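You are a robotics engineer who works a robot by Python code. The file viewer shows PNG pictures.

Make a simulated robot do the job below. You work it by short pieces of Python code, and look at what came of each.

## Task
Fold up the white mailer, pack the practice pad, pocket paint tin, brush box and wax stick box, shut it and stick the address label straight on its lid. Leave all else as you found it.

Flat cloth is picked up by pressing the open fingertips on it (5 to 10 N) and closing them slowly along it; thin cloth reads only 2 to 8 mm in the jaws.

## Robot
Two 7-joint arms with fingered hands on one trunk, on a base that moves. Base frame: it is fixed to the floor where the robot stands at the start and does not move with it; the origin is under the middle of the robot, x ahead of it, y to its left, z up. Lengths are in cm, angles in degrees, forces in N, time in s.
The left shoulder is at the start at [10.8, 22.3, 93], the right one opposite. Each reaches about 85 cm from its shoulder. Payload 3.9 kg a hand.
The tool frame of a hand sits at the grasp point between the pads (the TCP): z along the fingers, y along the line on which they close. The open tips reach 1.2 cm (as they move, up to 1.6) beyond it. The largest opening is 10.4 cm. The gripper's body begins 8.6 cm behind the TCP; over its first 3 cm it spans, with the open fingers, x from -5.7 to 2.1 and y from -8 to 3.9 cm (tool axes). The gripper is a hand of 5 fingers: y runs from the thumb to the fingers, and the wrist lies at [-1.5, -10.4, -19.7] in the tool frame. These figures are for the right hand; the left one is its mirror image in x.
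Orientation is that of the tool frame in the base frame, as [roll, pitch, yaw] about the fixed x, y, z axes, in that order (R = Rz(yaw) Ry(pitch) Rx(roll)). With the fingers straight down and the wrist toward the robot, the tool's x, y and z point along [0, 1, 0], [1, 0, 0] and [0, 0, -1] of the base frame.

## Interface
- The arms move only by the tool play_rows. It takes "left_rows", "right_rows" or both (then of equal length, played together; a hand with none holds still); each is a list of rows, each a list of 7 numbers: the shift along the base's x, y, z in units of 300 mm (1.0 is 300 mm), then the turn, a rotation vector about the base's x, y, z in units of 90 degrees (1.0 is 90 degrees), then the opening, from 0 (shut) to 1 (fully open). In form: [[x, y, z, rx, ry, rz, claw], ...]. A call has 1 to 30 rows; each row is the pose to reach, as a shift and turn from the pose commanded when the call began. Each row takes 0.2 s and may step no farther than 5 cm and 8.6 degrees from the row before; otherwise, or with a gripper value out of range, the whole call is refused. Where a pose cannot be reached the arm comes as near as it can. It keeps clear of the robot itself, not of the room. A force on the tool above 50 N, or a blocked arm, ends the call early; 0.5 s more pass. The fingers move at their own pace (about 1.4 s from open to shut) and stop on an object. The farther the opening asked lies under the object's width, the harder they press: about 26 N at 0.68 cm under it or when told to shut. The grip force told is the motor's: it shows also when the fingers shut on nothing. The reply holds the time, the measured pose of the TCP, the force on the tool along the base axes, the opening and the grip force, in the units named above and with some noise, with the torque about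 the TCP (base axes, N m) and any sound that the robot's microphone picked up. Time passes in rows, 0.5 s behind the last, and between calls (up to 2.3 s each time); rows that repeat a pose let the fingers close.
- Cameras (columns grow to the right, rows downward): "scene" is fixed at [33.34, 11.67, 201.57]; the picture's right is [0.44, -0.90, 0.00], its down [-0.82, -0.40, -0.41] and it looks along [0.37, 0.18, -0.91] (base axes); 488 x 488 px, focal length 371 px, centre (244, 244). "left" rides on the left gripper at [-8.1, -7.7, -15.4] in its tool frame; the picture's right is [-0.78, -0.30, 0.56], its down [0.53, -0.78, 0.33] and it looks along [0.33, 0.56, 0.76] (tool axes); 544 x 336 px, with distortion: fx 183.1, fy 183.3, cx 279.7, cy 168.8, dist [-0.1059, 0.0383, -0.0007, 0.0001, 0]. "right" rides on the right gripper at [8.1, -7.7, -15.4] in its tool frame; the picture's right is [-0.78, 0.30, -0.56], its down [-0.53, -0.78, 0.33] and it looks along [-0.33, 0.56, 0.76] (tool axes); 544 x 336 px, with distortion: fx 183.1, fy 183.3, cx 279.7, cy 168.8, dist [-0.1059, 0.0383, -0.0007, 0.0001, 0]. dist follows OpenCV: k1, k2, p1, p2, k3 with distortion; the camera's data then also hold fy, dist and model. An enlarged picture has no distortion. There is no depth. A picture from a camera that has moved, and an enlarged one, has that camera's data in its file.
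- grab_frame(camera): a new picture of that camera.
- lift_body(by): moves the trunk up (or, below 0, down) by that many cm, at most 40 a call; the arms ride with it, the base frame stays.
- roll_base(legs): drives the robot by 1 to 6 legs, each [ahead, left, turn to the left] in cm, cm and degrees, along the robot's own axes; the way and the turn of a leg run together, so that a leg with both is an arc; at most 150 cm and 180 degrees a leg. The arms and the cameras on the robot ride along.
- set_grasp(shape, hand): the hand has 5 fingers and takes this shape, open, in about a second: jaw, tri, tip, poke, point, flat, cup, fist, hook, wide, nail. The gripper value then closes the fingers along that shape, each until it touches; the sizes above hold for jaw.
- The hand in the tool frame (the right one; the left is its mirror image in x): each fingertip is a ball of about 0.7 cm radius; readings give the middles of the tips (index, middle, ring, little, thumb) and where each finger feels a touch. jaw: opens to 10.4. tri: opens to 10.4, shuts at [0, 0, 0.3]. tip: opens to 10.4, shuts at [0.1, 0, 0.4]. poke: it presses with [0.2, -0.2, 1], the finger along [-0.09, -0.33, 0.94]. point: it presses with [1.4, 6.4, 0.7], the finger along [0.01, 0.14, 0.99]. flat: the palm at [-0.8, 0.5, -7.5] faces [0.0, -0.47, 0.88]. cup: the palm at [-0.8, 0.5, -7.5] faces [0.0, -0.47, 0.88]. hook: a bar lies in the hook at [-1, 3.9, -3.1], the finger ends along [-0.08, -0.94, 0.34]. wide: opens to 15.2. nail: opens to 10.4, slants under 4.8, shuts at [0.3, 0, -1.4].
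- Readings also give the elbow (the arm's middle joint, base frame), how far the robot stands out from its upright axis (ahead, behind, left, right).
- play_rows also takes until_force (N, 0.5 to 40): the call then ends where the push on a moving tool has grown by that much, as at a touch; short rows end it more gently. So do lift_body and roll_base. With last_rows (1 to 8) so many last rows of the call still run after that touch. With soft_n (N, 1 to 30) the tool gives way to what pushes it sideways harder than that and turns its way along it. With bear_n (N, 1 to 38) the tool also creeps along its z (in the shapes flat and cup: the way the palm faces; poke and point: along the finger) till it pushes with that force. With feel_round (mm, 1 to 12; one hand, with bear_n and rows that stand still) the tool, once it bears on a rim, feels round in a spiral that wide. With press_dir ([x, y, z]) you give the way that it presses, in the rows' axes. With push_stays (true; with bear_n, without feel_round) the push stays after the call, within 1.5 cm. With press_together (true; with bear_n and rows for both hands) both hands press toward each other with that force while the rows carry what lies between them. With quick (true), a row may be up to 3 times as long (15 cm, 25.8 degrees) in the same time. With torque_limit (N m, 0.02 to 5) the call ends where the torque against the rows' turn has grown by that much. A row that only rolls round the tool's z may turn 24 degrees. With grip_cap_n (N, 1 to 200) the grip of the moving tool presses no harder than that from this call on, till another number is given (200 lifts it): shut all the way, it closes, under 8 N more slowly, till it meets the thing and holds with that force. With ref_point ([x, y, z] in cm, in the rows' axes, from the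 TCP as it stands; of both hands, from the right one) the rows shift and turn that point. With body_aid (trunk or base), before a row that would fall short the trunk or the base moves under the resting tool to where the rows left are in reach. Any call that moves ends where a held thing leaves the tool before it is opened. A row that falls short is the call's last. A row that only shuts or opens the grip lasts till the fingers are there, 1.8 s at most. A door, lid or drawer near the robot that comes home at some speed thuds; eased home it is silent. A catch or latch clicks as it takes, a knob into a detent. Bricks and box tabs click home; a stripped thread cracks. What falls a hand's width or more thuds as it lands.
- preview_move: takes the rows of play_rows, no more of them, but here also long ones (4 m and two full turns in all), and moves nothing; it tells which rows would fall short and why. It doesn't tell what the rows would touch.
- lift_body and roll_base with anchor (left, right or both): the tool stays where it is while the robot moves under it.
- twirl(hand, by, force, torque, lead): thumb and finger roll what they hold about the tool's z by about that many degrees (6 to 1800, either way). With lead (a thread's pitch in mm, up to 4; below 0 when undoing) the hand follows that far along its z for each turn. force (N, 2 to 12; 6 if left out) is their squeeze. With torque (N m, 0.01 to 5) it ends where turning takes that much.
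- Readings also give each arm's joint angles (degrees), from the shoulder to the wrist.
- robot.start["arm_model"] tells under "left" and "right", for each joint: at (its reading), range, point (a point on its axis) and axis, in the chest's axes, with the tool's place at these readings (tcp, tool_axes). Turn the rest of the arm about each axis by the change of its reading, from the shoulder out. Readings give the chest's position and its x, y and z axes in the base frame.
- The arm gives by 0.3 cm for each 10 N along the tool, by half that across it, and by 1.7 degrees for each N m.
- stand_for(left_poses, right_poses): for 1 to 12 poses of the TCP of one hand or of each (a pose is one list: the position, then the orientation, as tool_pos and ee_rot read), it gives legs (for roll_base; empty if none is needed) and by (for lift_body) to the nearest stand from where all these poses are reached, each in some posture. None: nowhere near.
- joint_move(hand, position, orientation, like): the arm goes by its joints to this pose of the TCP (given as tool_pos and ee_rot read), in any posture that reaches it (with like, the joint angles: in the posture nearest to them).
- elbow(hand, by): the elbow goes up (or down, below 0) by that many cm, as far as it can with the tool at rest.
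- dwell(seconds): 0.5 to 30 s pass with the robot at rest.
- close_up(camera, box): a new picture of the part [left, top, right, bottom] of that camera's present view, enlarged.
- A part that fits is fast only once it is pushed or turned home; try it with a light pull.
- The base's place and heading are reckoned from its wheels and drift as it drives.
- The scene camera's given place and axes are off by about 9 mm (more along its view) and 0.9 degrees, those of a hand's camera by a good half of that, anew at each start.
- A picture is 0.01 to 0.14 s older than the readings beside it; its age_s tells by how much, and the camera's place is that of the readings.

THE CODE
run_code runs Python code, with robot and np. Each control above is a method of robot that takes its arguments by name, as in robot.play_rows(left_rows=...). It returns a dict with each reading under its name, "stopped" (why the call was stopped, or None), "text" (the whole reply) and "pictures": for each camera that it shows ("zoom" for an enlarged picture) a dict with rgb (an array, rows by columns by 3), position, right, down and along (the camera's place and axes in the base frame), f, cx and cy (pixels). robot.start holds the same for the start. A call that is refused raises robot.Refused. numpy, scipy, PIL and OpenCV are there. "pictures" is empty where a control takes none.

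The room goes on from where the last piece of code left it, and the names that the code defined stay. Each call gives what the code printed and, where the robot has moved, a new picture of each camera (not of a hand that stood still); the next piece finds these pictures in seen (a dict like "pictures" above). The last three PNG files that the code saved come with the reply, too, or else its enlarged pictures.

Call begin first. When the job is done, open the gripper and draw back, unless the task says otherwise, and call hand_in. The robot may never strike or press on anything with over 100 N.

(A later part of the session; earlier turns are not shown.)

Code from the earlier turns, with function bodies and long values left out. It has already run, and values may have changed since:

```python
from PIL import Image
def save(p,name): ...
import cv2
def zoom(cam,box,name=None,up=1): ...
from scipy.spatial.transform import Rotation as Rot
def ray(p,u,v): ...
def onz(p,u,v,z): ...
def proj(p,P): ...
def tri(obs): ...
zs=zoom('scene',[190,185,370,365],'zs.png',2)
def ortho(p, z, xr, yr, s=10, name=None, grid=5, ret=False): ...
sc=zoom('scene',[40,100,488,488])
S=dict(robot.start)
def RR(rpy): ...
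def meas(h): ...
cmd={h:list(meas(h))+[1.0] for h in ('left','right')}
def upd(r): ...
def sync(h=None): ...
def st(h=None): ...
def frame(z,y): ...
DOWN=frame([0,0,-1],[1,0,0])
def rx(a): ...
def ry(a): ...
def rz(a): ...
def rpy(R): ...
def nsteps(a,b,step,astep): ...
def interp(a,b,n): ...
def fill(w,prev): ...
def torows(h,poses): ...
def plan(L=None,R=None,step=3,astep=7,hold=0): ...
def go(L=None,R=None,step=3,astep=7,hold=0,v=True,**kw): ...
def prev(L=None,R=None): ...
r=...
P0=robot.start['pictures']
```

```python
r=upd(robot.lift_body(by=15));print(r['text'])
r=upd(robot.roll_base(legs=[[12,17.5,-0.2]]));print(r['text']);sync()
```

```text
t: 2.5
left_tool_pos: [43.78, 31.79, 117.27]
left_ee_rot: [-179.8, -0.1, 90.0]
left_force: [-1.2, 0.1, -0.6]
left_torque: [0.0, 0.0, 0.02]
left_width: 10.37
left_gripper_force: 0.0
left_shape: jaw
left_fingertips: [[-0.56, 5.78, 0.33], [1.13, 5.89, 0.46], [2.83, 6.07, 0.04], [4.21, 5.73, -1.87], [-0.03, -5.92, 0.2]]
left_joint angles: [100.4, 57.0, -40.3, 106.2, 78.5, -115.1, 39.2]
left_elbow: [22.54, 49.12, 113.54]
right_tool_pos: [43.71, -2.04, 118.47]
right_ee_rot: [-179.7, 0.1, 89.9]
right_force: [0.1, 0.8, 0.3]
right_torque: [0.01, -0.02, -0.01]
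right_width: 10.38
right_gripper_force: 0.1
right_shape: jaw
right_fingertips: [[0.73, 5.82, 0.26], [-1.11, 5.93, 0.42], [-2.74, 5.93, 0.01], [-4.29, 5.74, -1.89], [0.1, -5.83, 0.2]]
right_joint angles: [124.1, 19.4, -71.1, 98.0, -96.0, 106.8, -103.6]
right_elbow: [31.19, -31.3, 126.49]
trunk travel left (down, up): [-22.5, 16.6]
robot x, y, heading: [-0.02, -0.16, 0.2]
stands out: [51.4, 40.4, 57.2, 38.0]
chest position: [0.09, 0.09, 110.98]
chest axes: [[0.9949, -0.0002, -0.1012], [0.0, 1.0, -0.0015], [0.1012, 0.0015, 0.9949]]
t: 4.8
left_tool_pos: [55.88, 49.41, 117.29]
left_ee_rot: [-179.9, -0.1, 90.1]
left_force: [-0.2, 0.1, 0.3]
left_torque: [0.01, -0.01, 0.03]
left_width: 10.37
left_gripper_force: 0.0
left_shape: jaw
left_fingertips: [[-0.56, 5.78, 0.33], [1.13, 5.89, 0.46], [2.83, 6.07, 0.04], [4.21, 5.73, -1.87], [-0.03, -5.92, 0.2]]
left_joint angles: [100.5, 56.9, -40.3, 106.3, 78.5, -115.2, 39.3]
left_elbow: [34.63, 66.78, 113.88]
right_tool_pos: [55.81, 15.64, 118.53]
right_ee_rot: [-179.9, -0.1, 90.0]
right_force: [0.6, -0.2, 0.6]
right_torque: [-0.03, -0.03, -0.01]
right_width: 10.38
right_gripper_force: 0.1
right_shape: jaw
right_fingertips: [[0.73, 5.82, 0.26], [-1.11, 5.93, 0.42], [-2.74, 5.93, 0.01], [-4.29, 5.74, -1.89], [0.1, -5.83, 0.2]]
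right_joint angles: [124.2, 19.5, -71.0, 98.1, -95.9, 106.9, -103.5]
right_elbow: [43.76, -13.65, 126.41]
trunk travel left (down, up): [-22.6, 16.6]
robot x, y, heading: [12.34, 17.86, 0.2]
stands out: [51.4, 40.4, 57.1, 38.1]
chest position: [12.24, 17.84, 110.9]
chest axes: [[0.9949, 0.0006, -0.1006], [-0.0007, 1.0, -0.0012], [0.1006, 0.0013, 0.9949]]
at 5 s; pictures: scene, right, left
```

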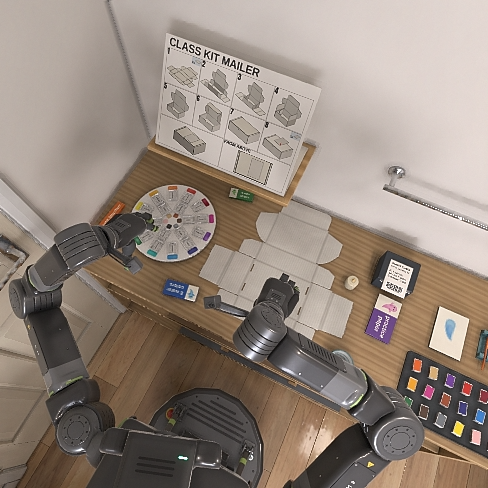

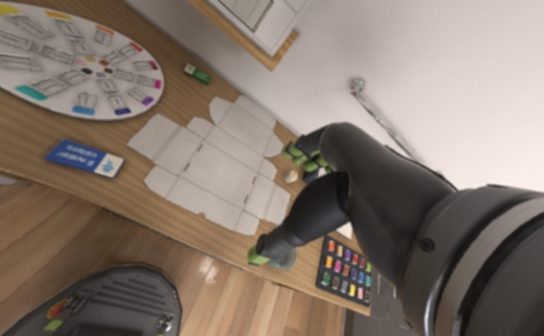

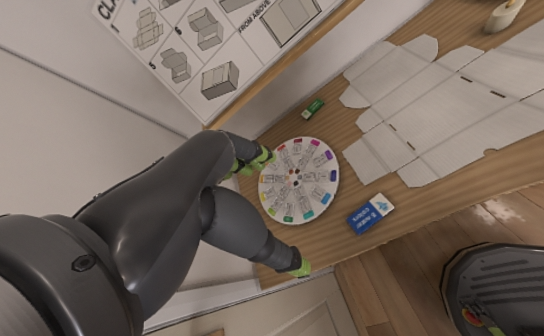

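```python
from scipy.optimize import least_squares
AM=robot.start['arm_model']
def chest(): return np.array(S['chest position'],float),np.array(S['chest axes'],float).T
def rotm(a,t):
    K=np.array([[0,-a[2],a[1]],[a[2],0,-a[0]],[-a[1],a[0],0]]);return np.eye(3)+np.sin(t)*K+(1-np.cos(t))*K@K
def fk(h,q,ch=None,full=False):
    m=AM[h];Rm=np.eye(3);t=np.zeros(3);pts=[];axs=[]
    for i in range(7):
        a=np.array(m['axis'][i]);a=a/np.linalg.norm(a);p=np.array(m['point'][i])
        pts.append(Rm@p+t);axs.append(Rm@a)
        Q=rotm(a,np.radians(q[i]-m['at'][i]));t=t+Rm@(p-Q@p);Rm=Rm@Q
    c,C=ch or chest()
    P=c+C@(Rm@np.array(m['tcp'])+t);O=C@Rm@np.array(m['tool_axes']).T
    if full: return P,O,np.array([c+C@x for x in pts]),np.array([C@x for x in axs])
    return P,O
for h in ('left','right'):
    P,O,pts,_=fk(h,S[h+'_joint angles'],full=True);print(P,S[h+'_tool_pos'],np.array(rpy(Rot.from_matrix(O))));print(pts)
print(fk('right',S['left_joint angles']))
def ik1(h,p,R,q0,ch=None,it=60):
    rg=np.array(AM[h]['range']);q=np.clip(np.array(q0,float),rg[:,0]+1,rg[:,1]-1);Rm=R.as_matrix();mid=rg.mean(1);hw=(rg[:,1]-rg[:,0])/2
    for k in range(it):
        P,O,pts,ax=fk(h,q,ch,True)
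        e=np.r_[(np.array(p)-P)/30,Rot.from_matrix(Rm@O.T).as_rotvec()]
        J=np.r_[np.cross(ax,P-pts).T/30,ax.T]
        Ji=J.T@np.linalg.inv(J@J.T+1e-3*np.eye(6))
        u=(q-mid)/hw;g=-u**7*0.3*(k<it-12)
        dq=Ji@e+(np.eye(7)-Ji@J)@g
        dq*=min(1,0.4/(np.abs(dq).max()+1e-9))
        q=np.clip(q+np.degrees(dq),rg[:,0],rg[:,1])
    P,O,pts,ax=fk(h,q,ch,True)
    err=np.linalg.norm(P-p)+np.degrees(Rot.from_matrix(Rm@O.T).magnitude())/5
    return q,err,np.min(np.minimum(q-rg[:,0],rg[:,1]-q)),pts
SEEDS=[[50,40,-30,80,70,-80,30],[50,40,-30,80,-100,80,-140],[90,40,-70,80,-90,90,-90],[60,20,0,60,0,-40,0],[60,60,-60,70,120,-60,60]]
def ik(h,p,R,ch=None,v=True):
    out=[]
    for s in [S[h+'_joint angles']]+SEEDS:
        q,e,m,pts=ik1(h,p,R,s,ch)
        if not any(np.abs(q-o[0]).max()<15 for o in out): out.append((q,e,m,pts))
    if v:
        for q,e,m,pts in out:
            if e<1.5: print('  ',h,np.round(q).astype(int),'err %.1f marg %.0f'%(e,m),'elbow',pts[3].round(0),'wrist',pts[5].round(0))
    return out
for h,y in (('left',28),('right',8)):
    for x in (58,72,88):
        print(x);ik(h,[x,y,84],DOWN)
```

```text
[ 55.64  49.4  117.49] [55.88, 49.41, 117.29] [179.97  -0.12  90.14]
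[[ 15.95  33.06 110.53]
 [ 15.94  40.01 110.53]
 [ 21.28  48.25 110.99]
 [ 34.69  66.77 113.67]
 [ 38.94  62.63 121.57]
 [ 45.19  50.83 137.21]
 [ 48.5   50.85 132.81]]
[ 55.57  15.54 118.63] [55.81, 15.64, 118.53] [179.95  -0.16  90.04]
[[ 15.98   2.35 110.52]
 [ 15.98  -4.6  110.52]
 [ 24.13  -7.87 114.95]
 [ 43.36 -13.73 126.16]
 [ 45.06  -5.14 130.75]
 [ 45.11  13.98 138.34]
 [ 48.43  13.99 133.95]]
(array([ 55.71, -13.89, 117.46]), array([[ 0.,  1.,  0.],
       [ 1., -0., -0.],
       [-0.,  0., -1.]]))
58
   left [ 82  39 -89 122  41 -85  85] err 0.0 marg 22 elbow [ 42.  59. 104.] wrist [ 48.  30. 104.]
   left [  94   38 -102  122 -136   78  -88] err 0.0 marg 22 elbow [ 43.  59. 110.] wrist [ 48.  29. 104.]
   left [  30    4  -24  122   -2 -109   24] err 0.0 marg 6 elbow [31. 41. 81.] wrist [ 48.  29. 104.]
72
   left [ 77  29 -76  90  42 -76  61] err 0.0 marg 39 elbow [ 44.  54. 102.] wrist [ 62.  29. 104.]
   left [  95   29 -101   90 -127   64 -107] err 0.0 marg 37 elbow [ 45.  54. 110.] wrist [ 62.  29. 104.]
   left [ 50  10 -31  90  13 -92  31] err 0.0 marg 23 elbow [40. 45. 89.] wrist [ 62.  29. 104.]
88
   left [ 86  -2 -66  17  50 -53  23] err 0.0 marg 15 elbow [ 48.  37. 106.] wrist [ 78.  29. 104.]
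   left [  90   -1  -95   17 -102   49 -155] err 0.0 marg 15 elbow [ 48.  37. 107.] wrist [ 78.  30. 104.]
   left [ 81  -7 -23  17  11 -56  15] err 0.0 marg 15 elbow [ 48.  36. 104.] wrist [ 78.  29. 104.]
58
   right [  97   37 -105  122 -135   77  -86] err 0.0 marg 22 elbow [ 43. -23. 111.] wrist [ 48.   6. 104.]
   right [ 78  38 -84 122  39 -88  82] err 0.0 marg 22 elbow [ 42. -23. 103.] wrist [ 48.   6. 104.]
   right [  29    2  -24  122   -4 -109   23] err 0.0 marg 6 elbow [31. -5. 81.] wrist [ 48.   6. 104.]
72
   right [  96   28 -103   90 -126   63 -106] err 0.0 marg 38 elbow [ 46. -18. 110.] wrist [ 62.   6. 104.]
   right [ 71  27 -67  90  37 -80  57] err 0.0 marg 35 elbow [ 44. -18.  99.] wrist [ 62.   6. 104.]
   right [ 51  10 -32  90  12 -92  32] err 0.0 marg 23 elbow [40. -9. 89.] wrist [ 62.   6. 104.]
   right [ 84  29 -85  90  46 -72  66] err 0.0 marg 43 elbow [ 45. -19. 105.] wrist [ 62.   6. 104.]
88
   right [  90   -2  -96   17 -101   49 -155] err 0.0 marg 15 elbow [ 48.  -1. 107.] wrist [ 78.   7. 104.]
   right [ 85  -3 -57  17  42 -54  22] err 0.0 marg 15 elbow [ 48.  -1. 106.] wrist [ 78.   6. 104.]
   right [ 82  -7 -23  16  11 -56  16] err 0.0 marg 14 elbow [ 48.   0. 105.] wrist [ 78.   6. 104.]
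   right [ 88  -2 -78  17  62 -51  24] err 0.0 marg 15 elbow [ 48.  -1. 106.] wrist [ 78.   6. 104.]
at 5 s; pictures: none, as the robot has not moved
```

```python
def jm(h,p,R,like=None):
    a=dict(hand=h,position=[float(x) for x in p],orientation=rpy(R))
    if like is not None: a['like']=[float(x) for x in like]
    r=upd(robot.joint_move(**a))
    if r['stopped']: print('STOP',r['stopped']); sync(h)
    else: cmd[h][0]=np.array(p,float);cmd[h][1]=R
    st(h);return r
def shape(h,s):
    r=upd(robot.set_grasp(shape=s,hand=h));cmd[h][2]=1.0
    print(h,s,S[h+'_fingertips'],S[h+'_width'],r['stopped']);return r
def grab(c):
    r=robot.grab_frame(camera=c);return r['pictures'][c]
jm('right',[58,-2,108],DOWN,[80,38,-70,110,45,-90,70])
go(L=[([62,32,100],DOWN)],R=[([60,-2,104],DOWN)],hold=2)
V=[]
def snap(h,box=None):
    p=grab(h);p=dict(p);p['hand']=h;p['tcp']=(cmd[h][0].copy(),cmd[h][1]);V.append(p);return p
snap('left');snap('right')
```

```text
right p [58.12, -1.95, 108.08] r [-180.0, -0.2, 90.1] F [0.2, 1.0, 0.3] w 10.4 g 0.1 j [102, 50, -62, 118, 74, -101, 62]
  > left_mean force: [0.16, -0.03, 0.03] | right_mean force: [-0.2, 0.17, -0.12] | left joints allow a turn about the tool's z of: [210.0, -140.0] | right joints allow a turn about the tool's z of: [140.0, -200.0]
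left p [61.71, 31.86, 100.2] r [-179.9, -0.1, 90.0] F [0.2, 0.6, 0.2] w 10.37 g 0.1 j [91, 41, -67, 116, 60, -97, 66]
right p [60.0, -2.09, 103.96] r [-180.0, -0.2, 90.0] F [0.4, 0.0, 0.3] w 10.4 g 0.1 j [98, 51, -66, 118, 69, -96, 62]
at 14 s; pictures: scene, right, left
```

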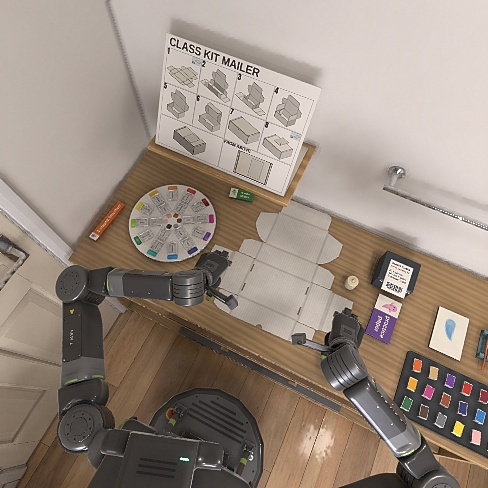

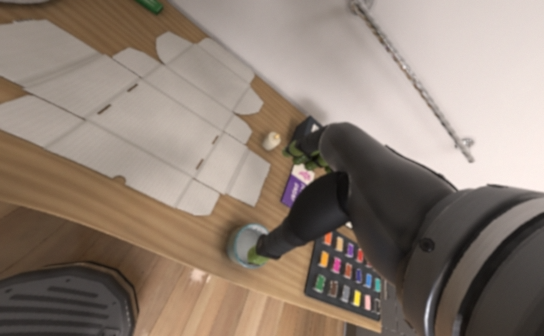

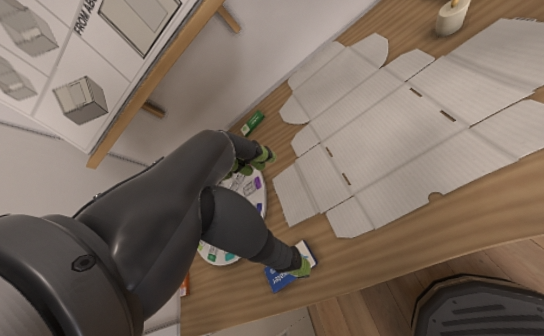

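```python
SL=np.array([[74,27,82.3],[66.8,26.8,82.3],[74.2,7.5,82.3],[66.9,7.3,82.3]])
OBS=[]
def dark(p,uv,rad):
    g=cv2.cvtColor(np.asarray(p['rgb']).astype(np.uint8),cv2.COLOR_RGB2GRAY).astype(np.float32)
    g=cv2.GaussianBlur(g,(0,0),1)
    bg=cv2.morphologyEx(g,cv2.MORPH_CLOSE,np.ones((31,31)))
    d=(bg-g)/bg
    n,lab,stt,cen=cv2.connectedComponentsWithStats((d>0.3).astype(np.uint8))
    best=None
    for i in range(1,n):
        if stt[i,4]<40: continue
        dist=np.linalg.norm(cen[i]-uv)
        if dist<rad and (best is None or dist<best[0]): best=(dist,cen[i]+0.5,stt[i,4])
    return best
def obs_slots(cam,pts=None):
    pts=SL if pts is None else pts
    p=grab(cam);H,W=p['rgb'].shape[:2];th=[]
    for i,P in enumerate(pts):
        u,v=proj(p,P)[0]
        if not(25<u<W-25 and 20<v<H-20): continue
        w=45 if cam!='scene' else 40;hh=w*H/W
        b=[max(0,u-w),max(0,v-hh),min(W,u+w),min(H,v+hh)]
        z=zoom(cam,b);uv=proj(z,P)[0];dist=np.linalg.norm(P-z['position'])
        f=dark(z,uv,z['f']*3.0/dist)
        if f is None: continue
        q={k:x for k,x in z.items() if k!='rgb'}
        OBS.append((cam,i,q,f[1]))
        im=np.asarray(z['rgb']).astype(np.uint8).copy();cv2.circle(im,tuple(int(x) for x in f[1]),5,(255,0,0),-1)
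        th.append(cv2.resize(im,(160,100)))
    TH.append(np.hstack(th+[np.zeros((100,160,3),np.uint8)]*(4-len(th))))
TH=[]
obs_slots('left');obs_slots('right')
go(R=[([58,-18,108],DOWN)],v=False)
for p,R in [([72,30,98],rz(-20)*DOWN),([66,24,104],ry(25)*rz(-30)*DOWN),([72,34,102],rz(-60)*DOWN),([62,20,96],rz(-10)*ry(10)*DOWN),([70,36,104],rx(-25)*ry(20)*DOWN)]:
    go(L=[(p,R)],hold=3,v=False);st('left');obs_slots('left')
Image.fromarray(np.vstack(TH)).save('a.png')
```

```text
left p [71.85, 29.87, 98.58] r [-179.8, -0.3, 70.1] F [0.5, 0.0, -0.4] w 10.37 g 0.2 j [90, 34, -67, 90, 64, -78, 33]
left p [65.84, 23.9, 104.39] r [-157.8, 12.4, 62.4] F [-0.1, -0.9, 0.7] w 10.37 g 0.0 j [97, 21, -63, 71, 88, -98, 25]
left p [72.04, 33.86, 102.24] r [179.9, 0.0, 30.0] F [-1.0, -0.7, -0.7] w 10.37 g 0.1 j [89, 34, -55, 72, 90, -84, -24]
left p [61.83, 20.14, 96.15] r [-169.9, -0.1, 80.0] F [-0.1, -0.3, 0.8] w 10.37 g 0.0 j [90, 22, -71, 101, 63, -96, 62]
left p [69.81, 36.01, 104.3] r [-160.0, 24.9, 90.1] F [-0.5, 0.2, 0.3] w 10.37 g 0.0 j [90, 38, -54, 75, 87, -92, 38]
at 25 s; pictures: scene, right, left, a.png
```

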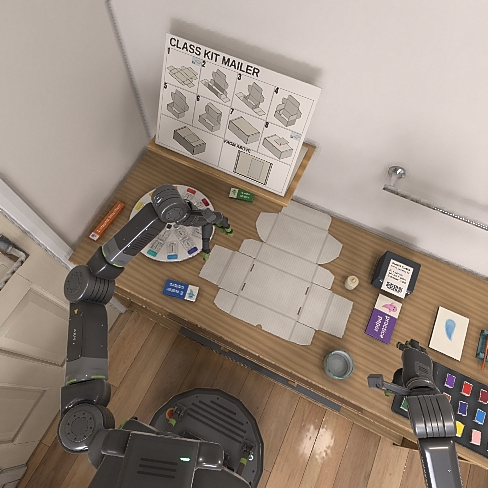

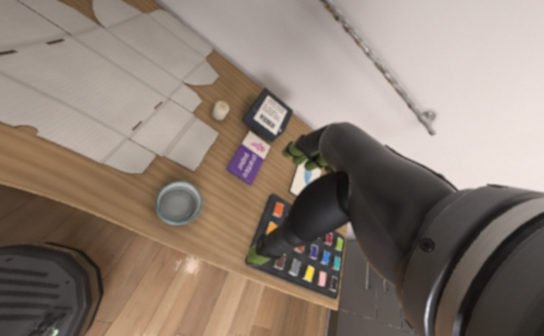

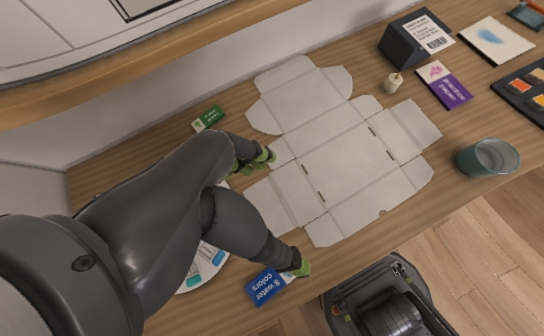

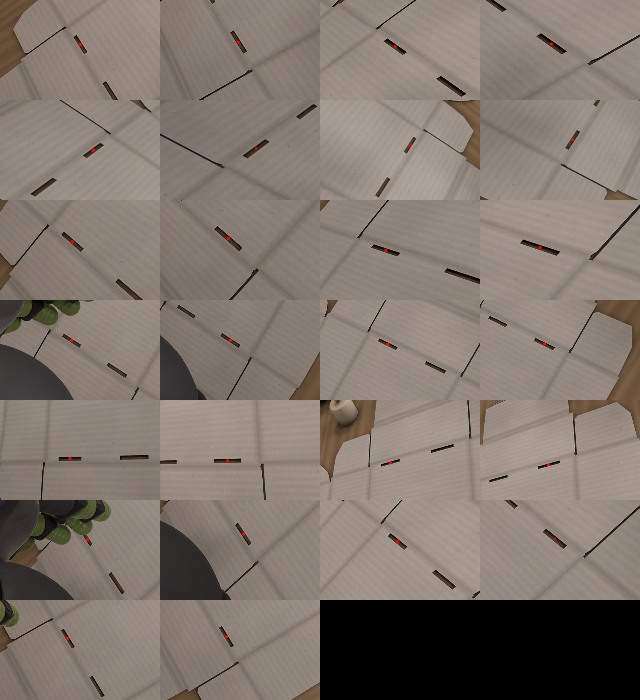

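```python
TH=[]
go(L=[([60,48,104],DOWN)],v=False)
for p,R in [([70,4,99],rz(20)*DOWN),([66,10,104],ry(25)*rz(30)*DOWN),([72,2,102],rz(60)*DOWN),([62,12,96],rz(10)*ry(10)*DOWN),([70,0,104],rx(25)*ry(20)*DOWN)]:
    go(R=[(p,R)],hold=3,v=False);st('right');obs_slots('right')
go(R=[([60,-12,104],DOWN)],v=False)
obs_slots('scene')
Image.fromarray(np.vstack(TH)).save('a.png')
CAL={c:np.zeros(6) for c in ('left','right','scene')}
def corr(p,cam,x=None):
    x=CAL[cam] if x is None else x
    A=np.c_[p['right'],p['down'],p['along']];q=dict(p)
    q['position']=np.array(p['position'])+A@x[:3]
    B=A@Rot.from_rotvec(np.radians(x[3:])).as_matrix()
    q['right'],q['down'],q['along']=B.T
    return q
def res(x):
    P=x[12:24].reshape(4,3);out=[]
    for cam,i,q,uv in OBS:
        if cam=='scene': continue
        c=corr(q,cam,x[:6] if cam=='left' else x[6:12]);o,d=ray(c,*uv)
        out+=list(np.cross(P[i]-o,d)/0.12)
    out+=list(x[:12]/np.array([.5,.5,.5,.6,.6,.6]*2))
    return out
sol=least_squares(res,np.r_[np.zeros(12),SL.ravel()],loss='soft_l1')
print(sol.x[:12].reshape(2,6));print(sol.x[12:].reshape(4,3));e=np.linalg.norm(np.array(res(sol.x))[:-12].reshape(-1,3),axis=1)*.12;print(e)
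```

```text
right p [70.01, 4.0, 99.11] r [179.9, -0.3, 109.8] F [0.7, -0.5, -0.4] w 10.4 g 0.0 j [92, 39, -69, 95, 67, -78, 35]
right p [65.85, 9.8, 103.91] r [-157.9, -12.2, 117.6] F [0.4, -0.1, -0.1] w 10.4 g 0.0 j [99, 24, -66, 72, 91, -96, 24]
right p [71.78, 1.93, 101.92] r [-179.8, 0.1, 149.7] F [-0.2, -0.2, -0.2] w 10.4 g 0.1 j [90, 34, -58, 74, 91, -82, -23]
right p [62.06, 11.84, 96.03] r [-170.2, -0.2, 100.1] F [-0.7, -0.7, -0.5] w 10.4 g 0.0 j [91, 28, -72, 104, 66, -93, 60]
right p [69.94, 0.04, 104.12] r [-159.7, -24.9, 90.2] F [-0.7, 0.0, -0.5] w 10.4 g 0.1 j [92, 38, -57, 74, 89, -90, 38]
[[-0.31  0.32  1.02 -0.    0.25 -0.6 ]
 [ 0.13  0.18  0.03 -0.5   0.15  0.02]]
[[76.53 27.36 79.23]
 [69.01 27.14 79.23]
 [77.05  6.99 79.47]
 [69.53  6.78 79.39]]
[0.06 0.05 0.02 0.01 0.12 0.07 0.08 0.07 0.01 0.05 0.03 0.04 0.08 0.06 0.2  0.18 0.08 0.1  0.17 0.1  0.38 0.12 0.08 0.08 0.13 0.12 0.07 0.06 0.11 0.11 0.1
 0.12 0.07 0.07 0.11 0.13 0.1  0.14 0.09 0.07 2.42 0.06 0.12 0.05]
at 40 s; pictures: scene, right, left, a.png
```

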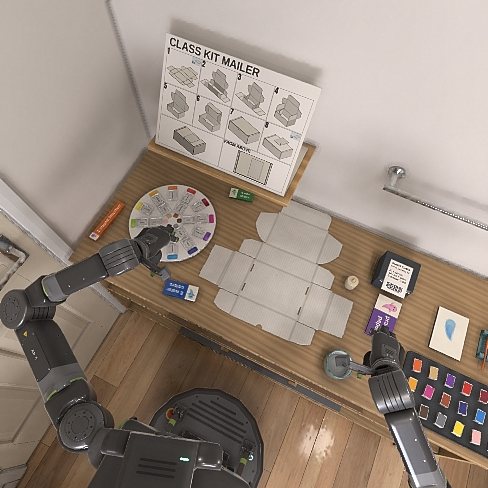

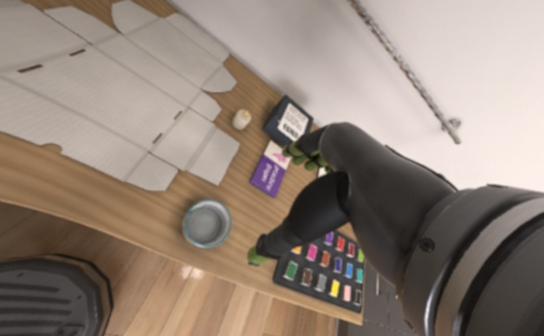

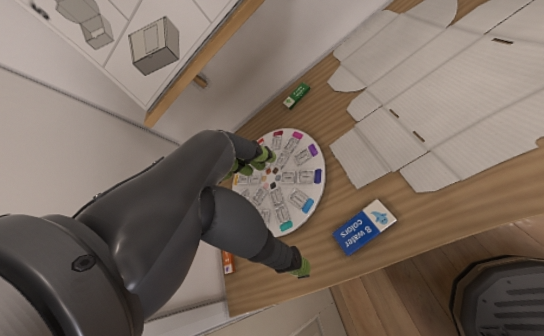

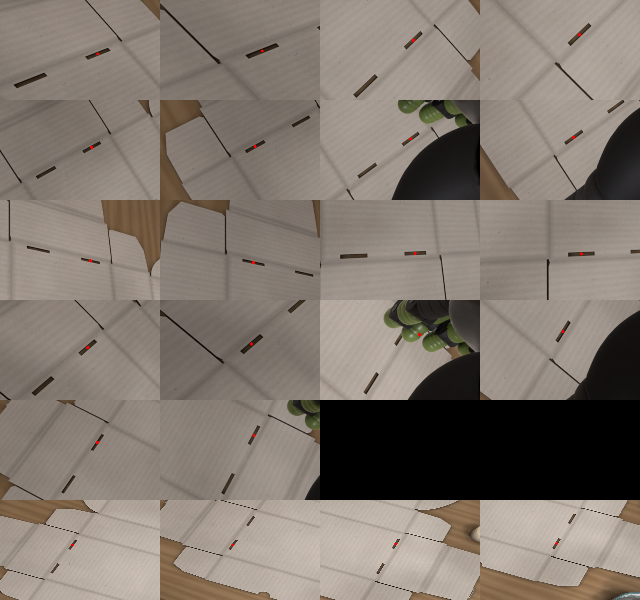

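```python
ho=[o for o in OBS if o[0]!='scene'];so=[o for o in OBS if o[0]=='scene']
OBS=[o for o,ee in zip(ho,e) if ee<0.3]
sol=least_squares(res,sol.x,loss='soft_l1')
CAL['left']=sol.x[:6];CAL['right']=sol.x[6:12];SL=sol.x[12:].reshape(4,3);print(CAL,SL)
def res2(x):
    out=[]
    for cam,i,q,uv in so:
        o,d=ray(corr(q,cam,x),*uv);out+=list(np.cross(SL[i]-o,d)/0.04)
    return out+list(x/np.array([.8,.8,1.2,.9,.9,.9]))
s2=least_squares(res2,np.zeros(6));CAL['scene']=s2.x;print(s2.x,np.array(res2(s2.x))[:12]*.04)
def Z(cam,box,name=None,up=1): return corr(zoom(cam,box,name,up),cam)
def G(cam): return corr(grab(cam),cam)
zs_c=corr(zs,'scene');sc_c=corr(sc,'scene')
ortho(sc_c,79.3,(40,115),(-60,95),8,'o1.png')
ortho(zs_c,79.3,(52,112),(-15,50),16,'o2.png')
```

```text
{'left': array([-0.27,  0.33,  1.12, -0.05,  0.22, -0.63]), 'right': array([ 0.16,  0.2 , -0.05, -0.46,  0.16, -0.  ]), 'scene': array([0., 0., 0., 0., 0., 0.])} [[76.52 27.37 79.29]
 [68.99 27.15 79.25]
 [77.14  7.   79.26]
 [69.57  6.77 79.27]]
[ 0.18  0.    0.43 -0.19  0.8  -0.01] [ 0.01 -0.01  0.   -0.01  0.01 -0.    0.01  0.01  0.   -0.01 -0.   -0.  ]
at 40 s; pictures: o1.png, o2.png
```

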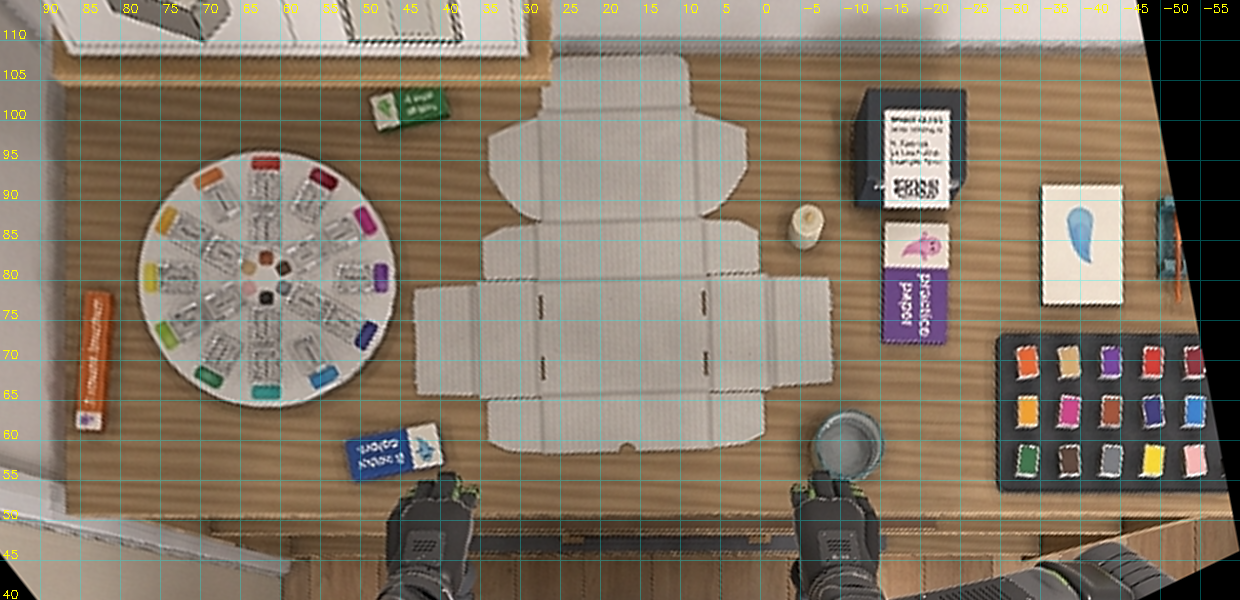

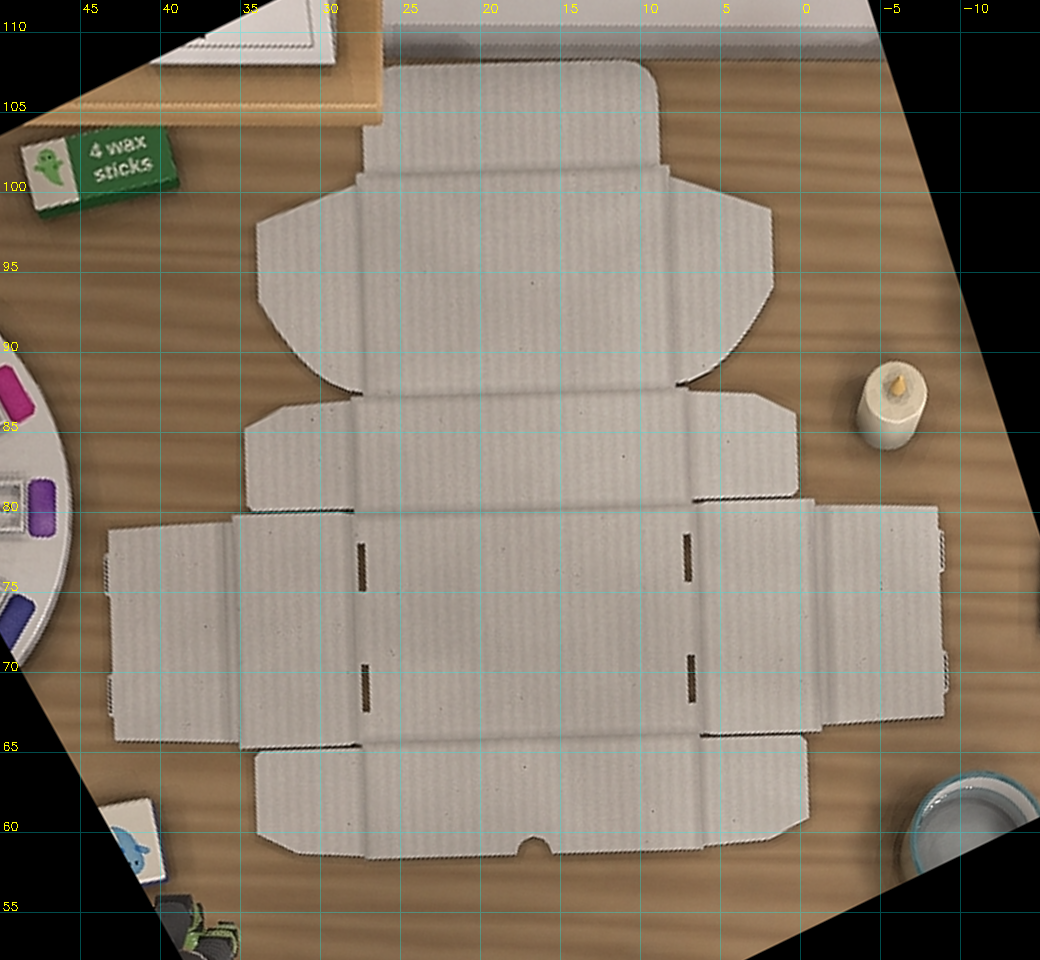

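```python
Rl=ry(-60)*DOWN
ik('left',[60,28,88],Rl)
go(L=[([60,30,96],ry(-40)*DOWN),([60,28,88],Rl)],hold=2)
p=G('left');print(p['position'])
print(proj(p,[[58.5,17,79.3],[66,43,79.3],[67,-9,79.3],[108,17,79.3]]))
```

```text
left [ 30  37 -67 125 -58 -72  84] err 0.0 marg 19 elbow [28. 58. 86.] wrist [38. 30. 89.]
   left [  8  23 -42 125 -62 -51  69] err 0.0 marg 19 elbow [19. 51. 80.] wrist [38. 30. 89.]
   left [ -5   2 -23 125 -57 -28  48] err 0.0 marg 19 elbow [12. 40. 78.] wrist [38. 29. 89.]
  > left_mean force: [-0.28, 0.08, 0.09] | right_mean force: [-0.12, 0.01, 0.02] | left joints allow a turn about the tool's z of: [250.0, -110.0]
left p [59.83, 27.73, 88.3] r [120.0, -0.2, 89.9] F [-0.3, -1.0, 0.4] w 10.37 g 0.1 j [53, 40, -93, 126, -51, -89, 94]
[43.71 20.37 89.3 ]
[[ 464.12  243.96]
 [ 247.43  285.99]
 [2881.49 -511.86]
 [ 369.06  170.28]]
at 43 s; pictures: scene, left
```

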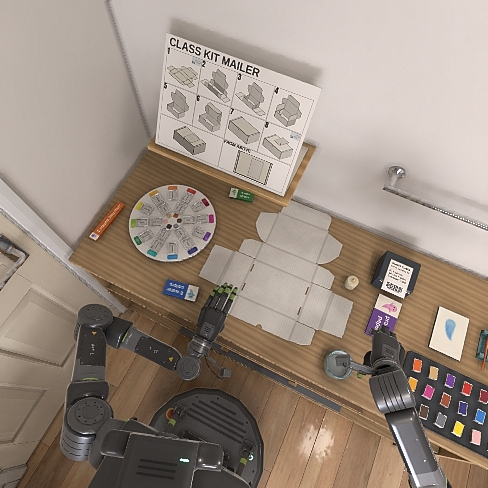

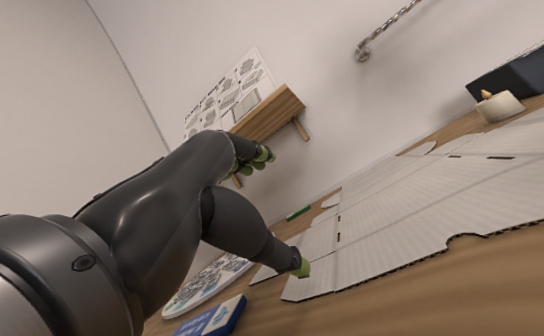

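```python
z1=Z('left',[235,190,435,320],'a.png',2)
z2=Z('left',[380,60,544,270],'b.png',2)
ortho(p,79.3,(52,112),(-15,50),12,'o2.png')
sp=corr(P0['scene'],'scene')
print('shelf corner',tri([(p,286,84),(sp,287,206)]))
```

```text
shelf corner (array([ 86.83,  22.54, 110.07]), [0.02, 0.02])
at 43 s; pictures: a.png, b.png, o2.png
```

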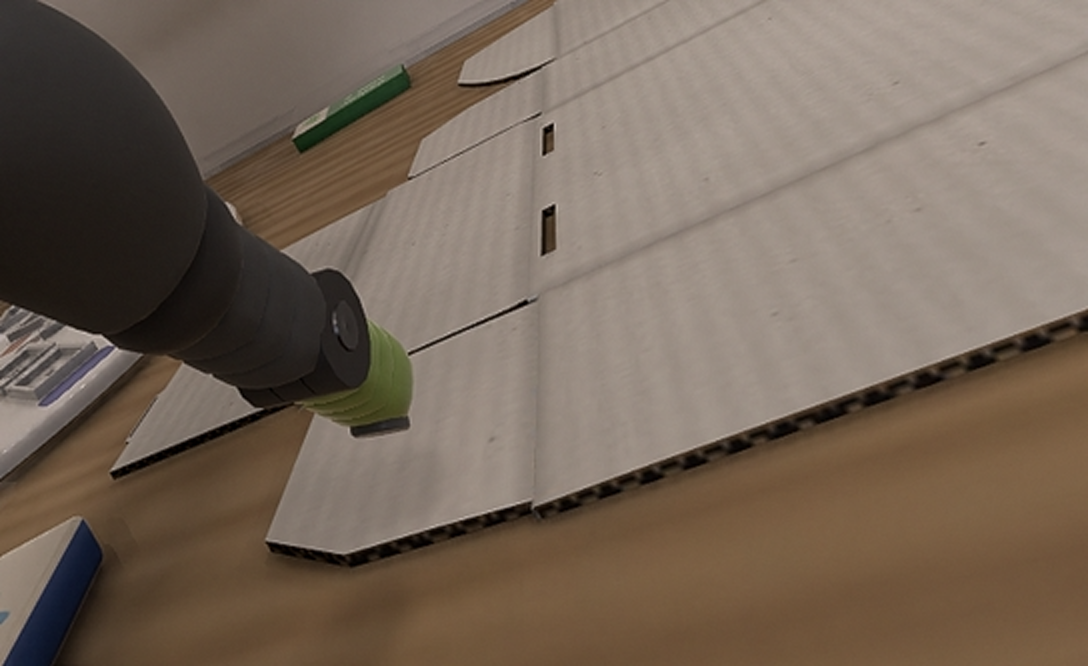

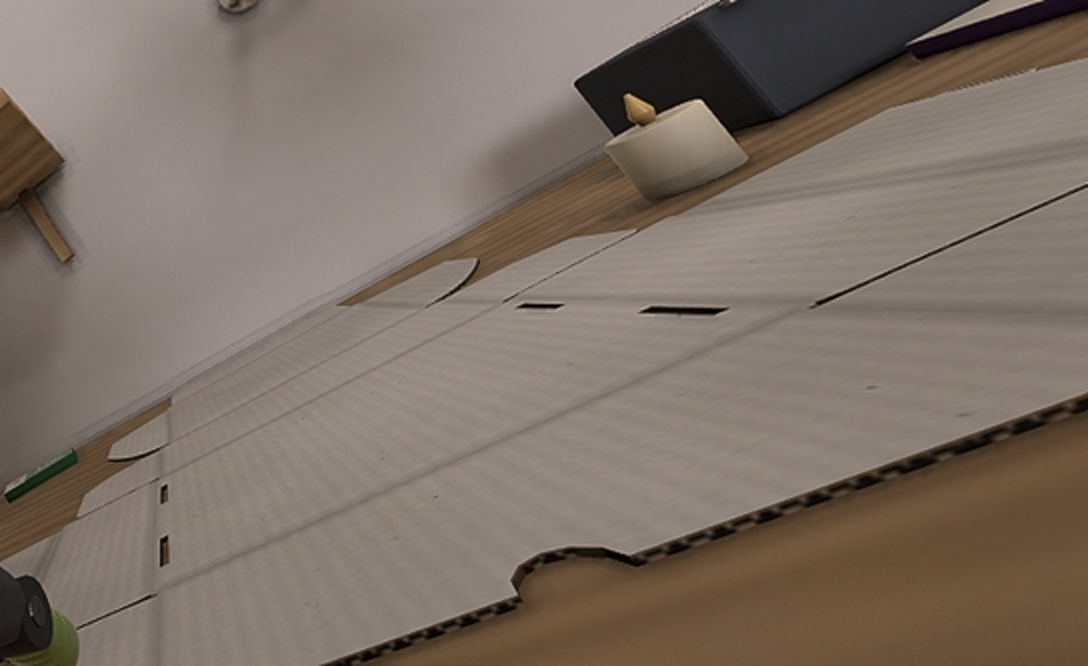

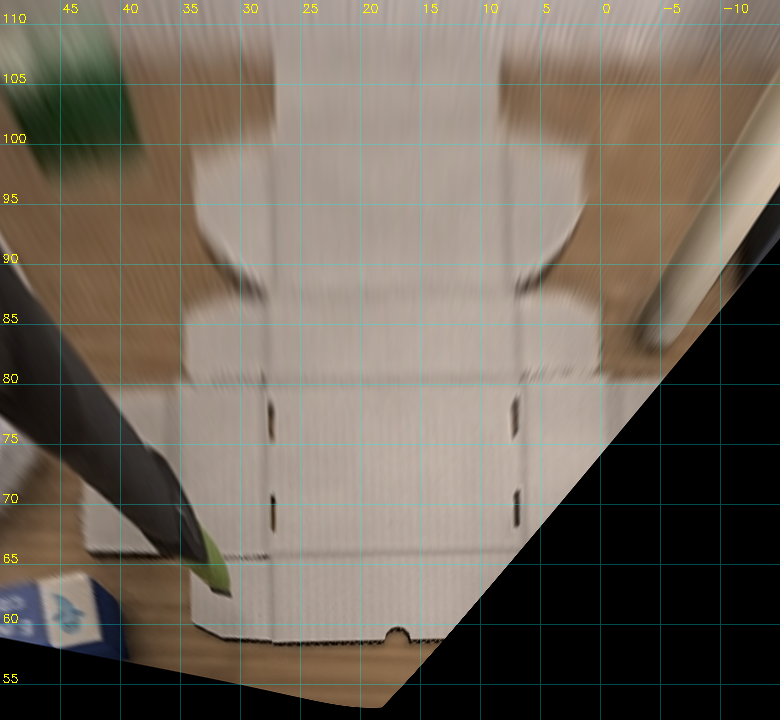

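```python
go(L=[([56,36,92],rz(-25)*Rl)],v=False)
RY=rz(90)*DOWN
ik('right',[68,10,90],RY)
go(R=[([66,5,100],rz(45)*DOWN),([68,10,90],RY)],hold=2)
def view(p,pos_center,f=600,W=400,H=400,up=(0,0,1),name=None):
    # re-render picture p as a level pinhole view toward a point
    o=np.array(p['position']);a=np.array(pos_center,float)-o;a/=np.linalg.norm(a)
    r=np.cross(a,up);r/=np.linalg.norm(r);d=np.cross(a,r)
    u,v=np.meshgrid(np.arange(W)+.5-W/2,np.arange(H)+.5-H/2)
    D=a+u[...,None]/f*r+v[...,None]/f*d
    uv=proj(p,o+D.reshape(-1,3)*10).astype(np.float32)-.5
    im=cv2.remap(np.asarray(p['rgb']).astype(np.uint8),uv[:,0].reshape(H,W),uv[:,1].reshape(H,W),cv2.INTER_CUBIC)
    if name: Image.fromarray(im).save(name)
    return dict(rgb=im,position=o,right=r,down=d,along=a,f=f,cx=W/2,cy=H/2)
def look(cam,P,size,N=500,name=None,up=(0,0,1)):
    # enlarged, level view of a region 'size' cm wide round P
    p=G(cam);H,W=p['rgb'].shape[:2];P=np.array(P,float);dist=np.linalg.norm(P-p['position'])
    a=(P-p['position'])/dist;r=np.cross(a,up);r/=np.linalg.norm(r);d=np.cross(a,r)
    uv=proj(p,[P+size/2*(i*r+j*d) for i in(-1,1) for j in(-1,1)])
    lo=np.clip(uv.min(0),0,[W,H]);hi=np.clip(uv.max(0),0,[W,H])
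    z=Z(cam,[lo[0],lo[1],hi[0],hi[1]])
    return view(z,P,f=N*dist/size,W=N,H=N,up=up,name=name)
def tips(h):
    p,R=meas(h);return p+R.apply(np.array(S[h+'_fingertips']))
def claw(h,c,n=1,**kw):
    r=go(**{('L' if h=='left' else 'R'):[(None,None,c)]},hold=n-1,v=False,**kw);return r
def mont(ims,name,cols=3):
    ims=[np.asarray(i['rgb'] if isinstance(i,dict) else i).astype(np.uint8) for i in ims]
    while len(ims)%cols: ims.append(np.zeros_like(ims[0]))
    Image.fromarray(np.vstack([np.hstack(ims[i:i+cols]) for i in range(0,len(ims),cols)])).save(name)
ims=[]
for s,cs in (('nail',(1,.45,.2,0)),('poke',(1,)),('point',(1,)),('flat',(1,)),('hook',(1,)),('jaw',(0,))):
    shape('right',s)
    for c in cs:
        if c!=1: claw('right',c,2);print('  ',c,S['right_width'],S['right_fingertips'])
        ims.append(look('left',[68,11,94],22,360))
mont(ims,'a.png')
```

```text
right [ 82  27 -68  70 101 -77 -51] err 0.0 marg 38 elbow [ 45. -18. 104.] wrist [ 70.  -0. 110.]
  > left_mean force: [0.25, 0.19, 0.22] | right_mean force: [-0.3, -0.31, -0.24] | right joints allow a turn about the tool's z of: [220.0, -60.0]
right p [68.13, 10.08, 90.28] r [-179.9, 0.0, -180.0] F [-0.1, -0.6, 0.0] w 10.4 g 0.1 j [79, 26, -62, 72, 97, -80, -50]
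right nail [[0.04, 5.72, 0.26], [-0.91, -0.3, -4.38], [-2.46, -0.82, -5.2], [-3.72, -0.94, -5.65], [0.1, -5.83, 0.2]] 9.85 None
   0.45 4.58 [[0.07, 2.95, -1.37], [-0.96, -0.4, -4.71], [-2.45, -0.72, -5.61], [-3.58, -0.78, -6.17], [0.1, -3.05, -1.38]]
   0.2 2.06 [[0.24, 1.68, -1.36], [-0.96, -0.4, -4.71], [-2.53, -0.79, -5.44], [-3.55, -0.77, -6.03], [0.25, -1.75, -1.42]]
   0 0.0 [[0.71, 0.3, -1.39], [-0.9, -0.44, -4.76], [-2.55, -0.73, -5.57], [-3.56, -0.8, -6.19], [0.27, -0.67, -1.65]]
right poke [[0.09, 0.62, 0.47], [-0.85, -0.39, -4.32], [-2.44, -0.72, -5.14], [-3.86, -0.88, -5.72], [1.1, -0.03, -3.85]] 0.0 None
right point [[1.4, 6.69, -0.23], [-1.05, -0.69, -5.41], [-2.51, -1.13, -5.83], [-3.65, -1.01, -6.08], [1.87, 3.32, -2.63]] 0.0 None
right flat [[1.2, 9.24, -2.06], [-1.1, 10.07, -1.24], [-3.31, 9.22, -1.84], [-5.28, 6.88, -2.87], [4.09, 5.64, -4.64]] 9.59 None
right hook [[0.82, 3.6, -1.38], [-1.14, 3.88, -0.92], [-2.94, 3.54, -1.32], [-4.65, 2.62, -2.84], [4.74, 5.1, -4.29]] 4.01 None
right jaw [[0.54, 6.03, 0.25], [-1.08, 5.97, 0.27], [-2.78, 5.82, -0.02], [-4.49, 5.49, -1.79], [0.94, -5.42, 0.25]] 9.7 None
   0 0.01 [[0.63, 0.21, 0.4], [-1.17, 0.05, 0.26], [-2.64, 0.35, 0.1], [-4.27, 4.26, -1.22], [-0.05, -0.4, 0.27]]
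at 64 s; pictures: scene, right, left, a.png
```

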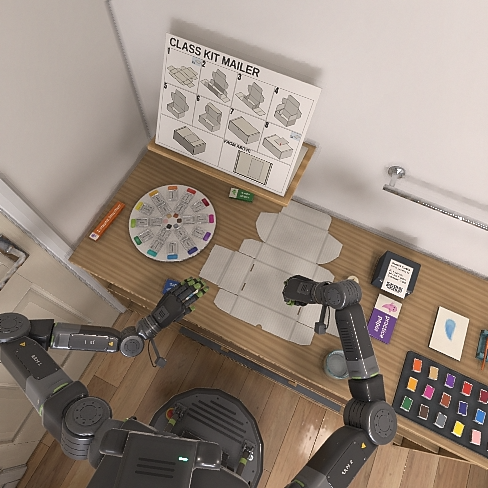

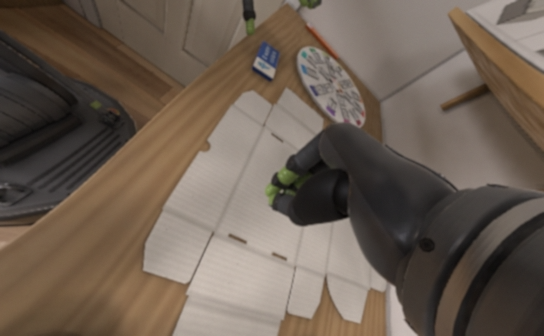

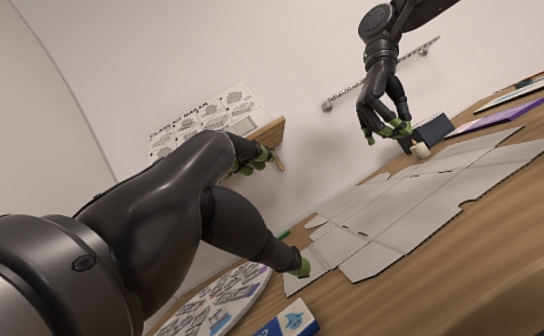

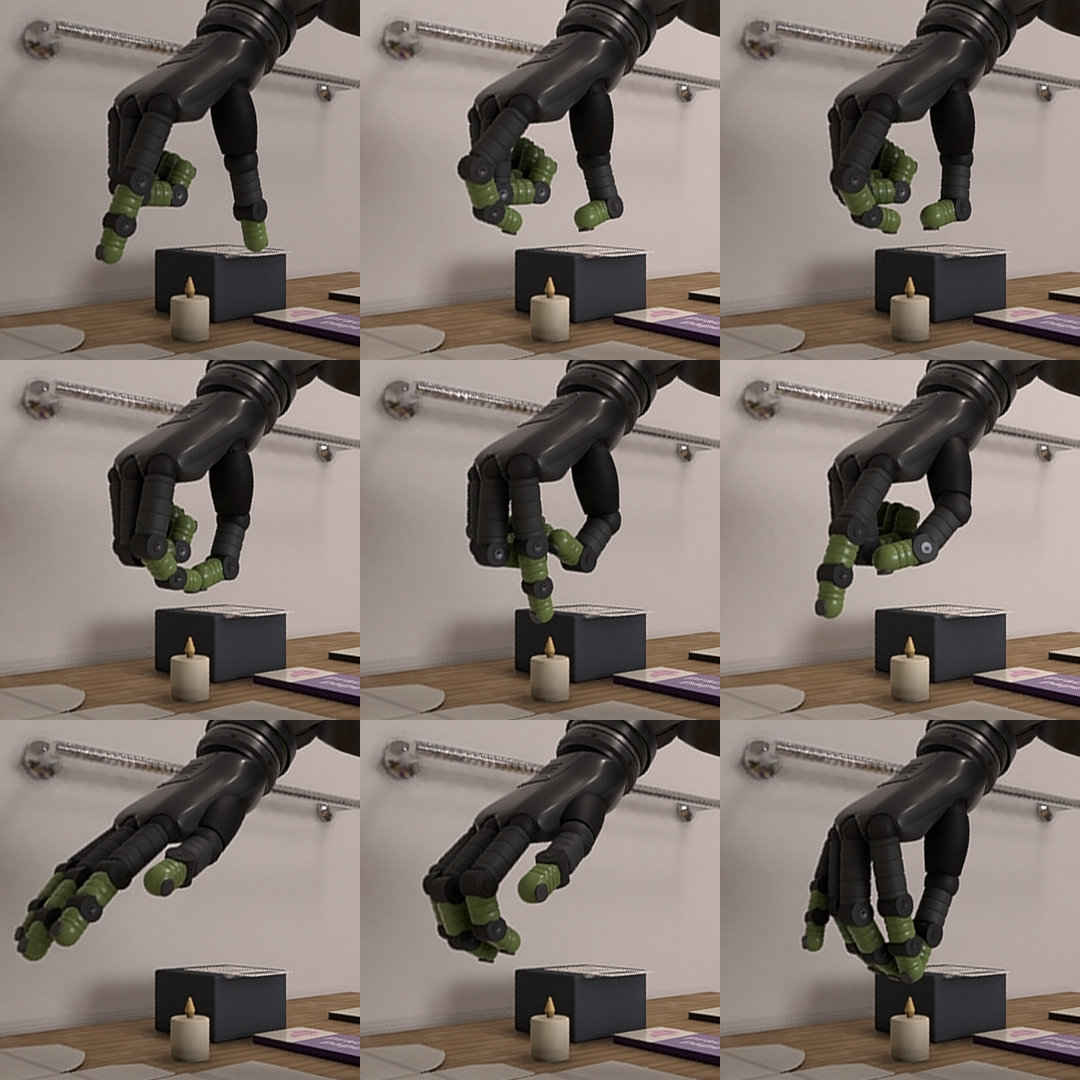

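```python
shape('right','nail');claw('right',.45,2)
look('left',[68,10,91.5],10,600,'a.png')
go(R=[([60,0,98],rz(20)*DOWN)],v=False)
go(L=[([60,36,98],ry(-20)*DOWN)],v=False)
shape('left','poke')
LY=rz(-90)*DOWN
go(L=[([72,28,94],rz(-45)*DOWN),([74,24,84],LY)],hold=2)
print(tips('left')[0])
go(L=[([74,24,81.2],LY)],hold=2)
r=go(L=[([74,24,79.5],LY)],step=.15,until_force=2)
print(r['text']);print(tips('left')[0])
```

```text
right nail [[0.22, 5.2, 0.44], [-0.8, -0.41, -4.52], [-2.42, -0.89, -5.32], [-3.71, -0.86, -5.56], [0.0, -5.08, 0.4]] 9.46 None
left poke [[-0.15, 0.29, 0.4], [0.97, -0.35, -4.29], [2.51, -0.68, -5.02], [3.9, -0.94, -5.56], [-1.33, -0.01, -3.87]] 0.01 None
  > left_mean force: [0.08, -0.23, -0.15] | right_mean force: [0.12, -0.02, 0.62] | left joints allow a turn about the tool's z of: [10.0, -180.0]
left p [73.82, 23.9, 84.19] r [180.0, 0.0, -0.2] F [-0.7, 0.0, -0.5] w 0.01 g 0.1 j [84, 16, -76, 45, 108, -73, -67]
[73.66 24.07 83.88]
  > left_mean force: [0.63, -0.32, -0.36] | right_mean force: [0.21, -0.29, 0.3] | left joints allow a turn about the tool's z of: [10.0, -180.0]
left p [73.74, 23.89, 81.49] r [-179.9, -0.1, -0.1] F [0.0, 0.3, -0.2] w 0.01 g 0.1 j [82, 15, -76, 44, 108, -72, -69]
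  > left_touch: [[-0.5, 0.32, 1.14], -, -, -, -] | left joints allow a turn about the tool's z of: [10.0, -180.0] | stopped in row 10 (left hand): the force on the tool changed by as much as was asked; the commanded pose now lies on the row's line, as far along as the tool got
STOP stopped in row 10 (left hand): the force on the tool changed by as much as was asked; the commanded pose now lies on the row's line, as far along as the tool got
left p [73.85, 23.76, 80.37] r [-179.9, -0.1, -0.1] F [-0.6, 1.4, 0.9] w 0.01 g 0.1 j [81, 14, -76, 42, 107, -71, -71]
t: 80.6
left_tool_pos: [73.85, 23.76, 80.37]
left_ee_rot: [-179.9, -0.1, -0.1]
left_force: [-0.6, 1.4, 0.9]
left_torque: [-0.02, -0.02, -0.02]
left_width: 0.01
left_gripper_force: 0.1
left_shape: poke
left_fingertips: [[-0.17, 0.04, 0.31], [0.85, -0.41, -4.68], [2.47, -0.67, -5.56], [3.68, -0.98, -6.07], [-0.58, -0.42, -4.07]]
left_touch: [[-0.5, 0.32, 1.14], -, -, -, -]
left_joint angles: [81.0, 13.9, -75.8, 41.5, 107.2, -71.3, -70.8]
left_elbow: [47.39, 45.8, 102.79]
right_tool_pos: [60.1, -0.16, 98.13]
right_ee_rot: [-179.8, -0.2, 110.0]
right_force: [0.1, 0.0, 0.4]
right_torque: [-0.01, 0.0, 0.02]
right_width: 4.61
right_gripper_force: 0.0
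right_shape: nail
right_fingertips: [[0.13, 3.07, -1.38], [-0.89, -0.36, -4.67], [-2.51, -0.73, -5.56], [-3.56, -0.79, -6.21], [0.16, -3.09, -1.47]]
right_joint angles: [84.5, 53.3, -61.4, 119.3, 68.3, -83.0, 42.0]
right_elbow: [36.77, -29.75, 107.29]
left joints allow a turn about the tool's z of: [10.0, -180.0]
trunk travel left (down, up): [-22.6, 16.6]
robot x, y, heading: [12.34, 17.85, 0.2]
stands out: [68.0, 40.4, 35.5, 55.0]
chest position: [12.22, 17.56, 111.04]
chest axes: [[0.9948, 0.0008, -0.1014], [-0.0008, 1.0, 0.0007], [0.1014, -0.0006, 0.9948]]
stopped in row 10 (left hand): the force on the tool changed by as much as was asked; the commanded pose now lies on the row's line, as far along as the tool got
[73.68 23.72 80.06]
at 81 s; pictures: scene, right, left, a.png
```

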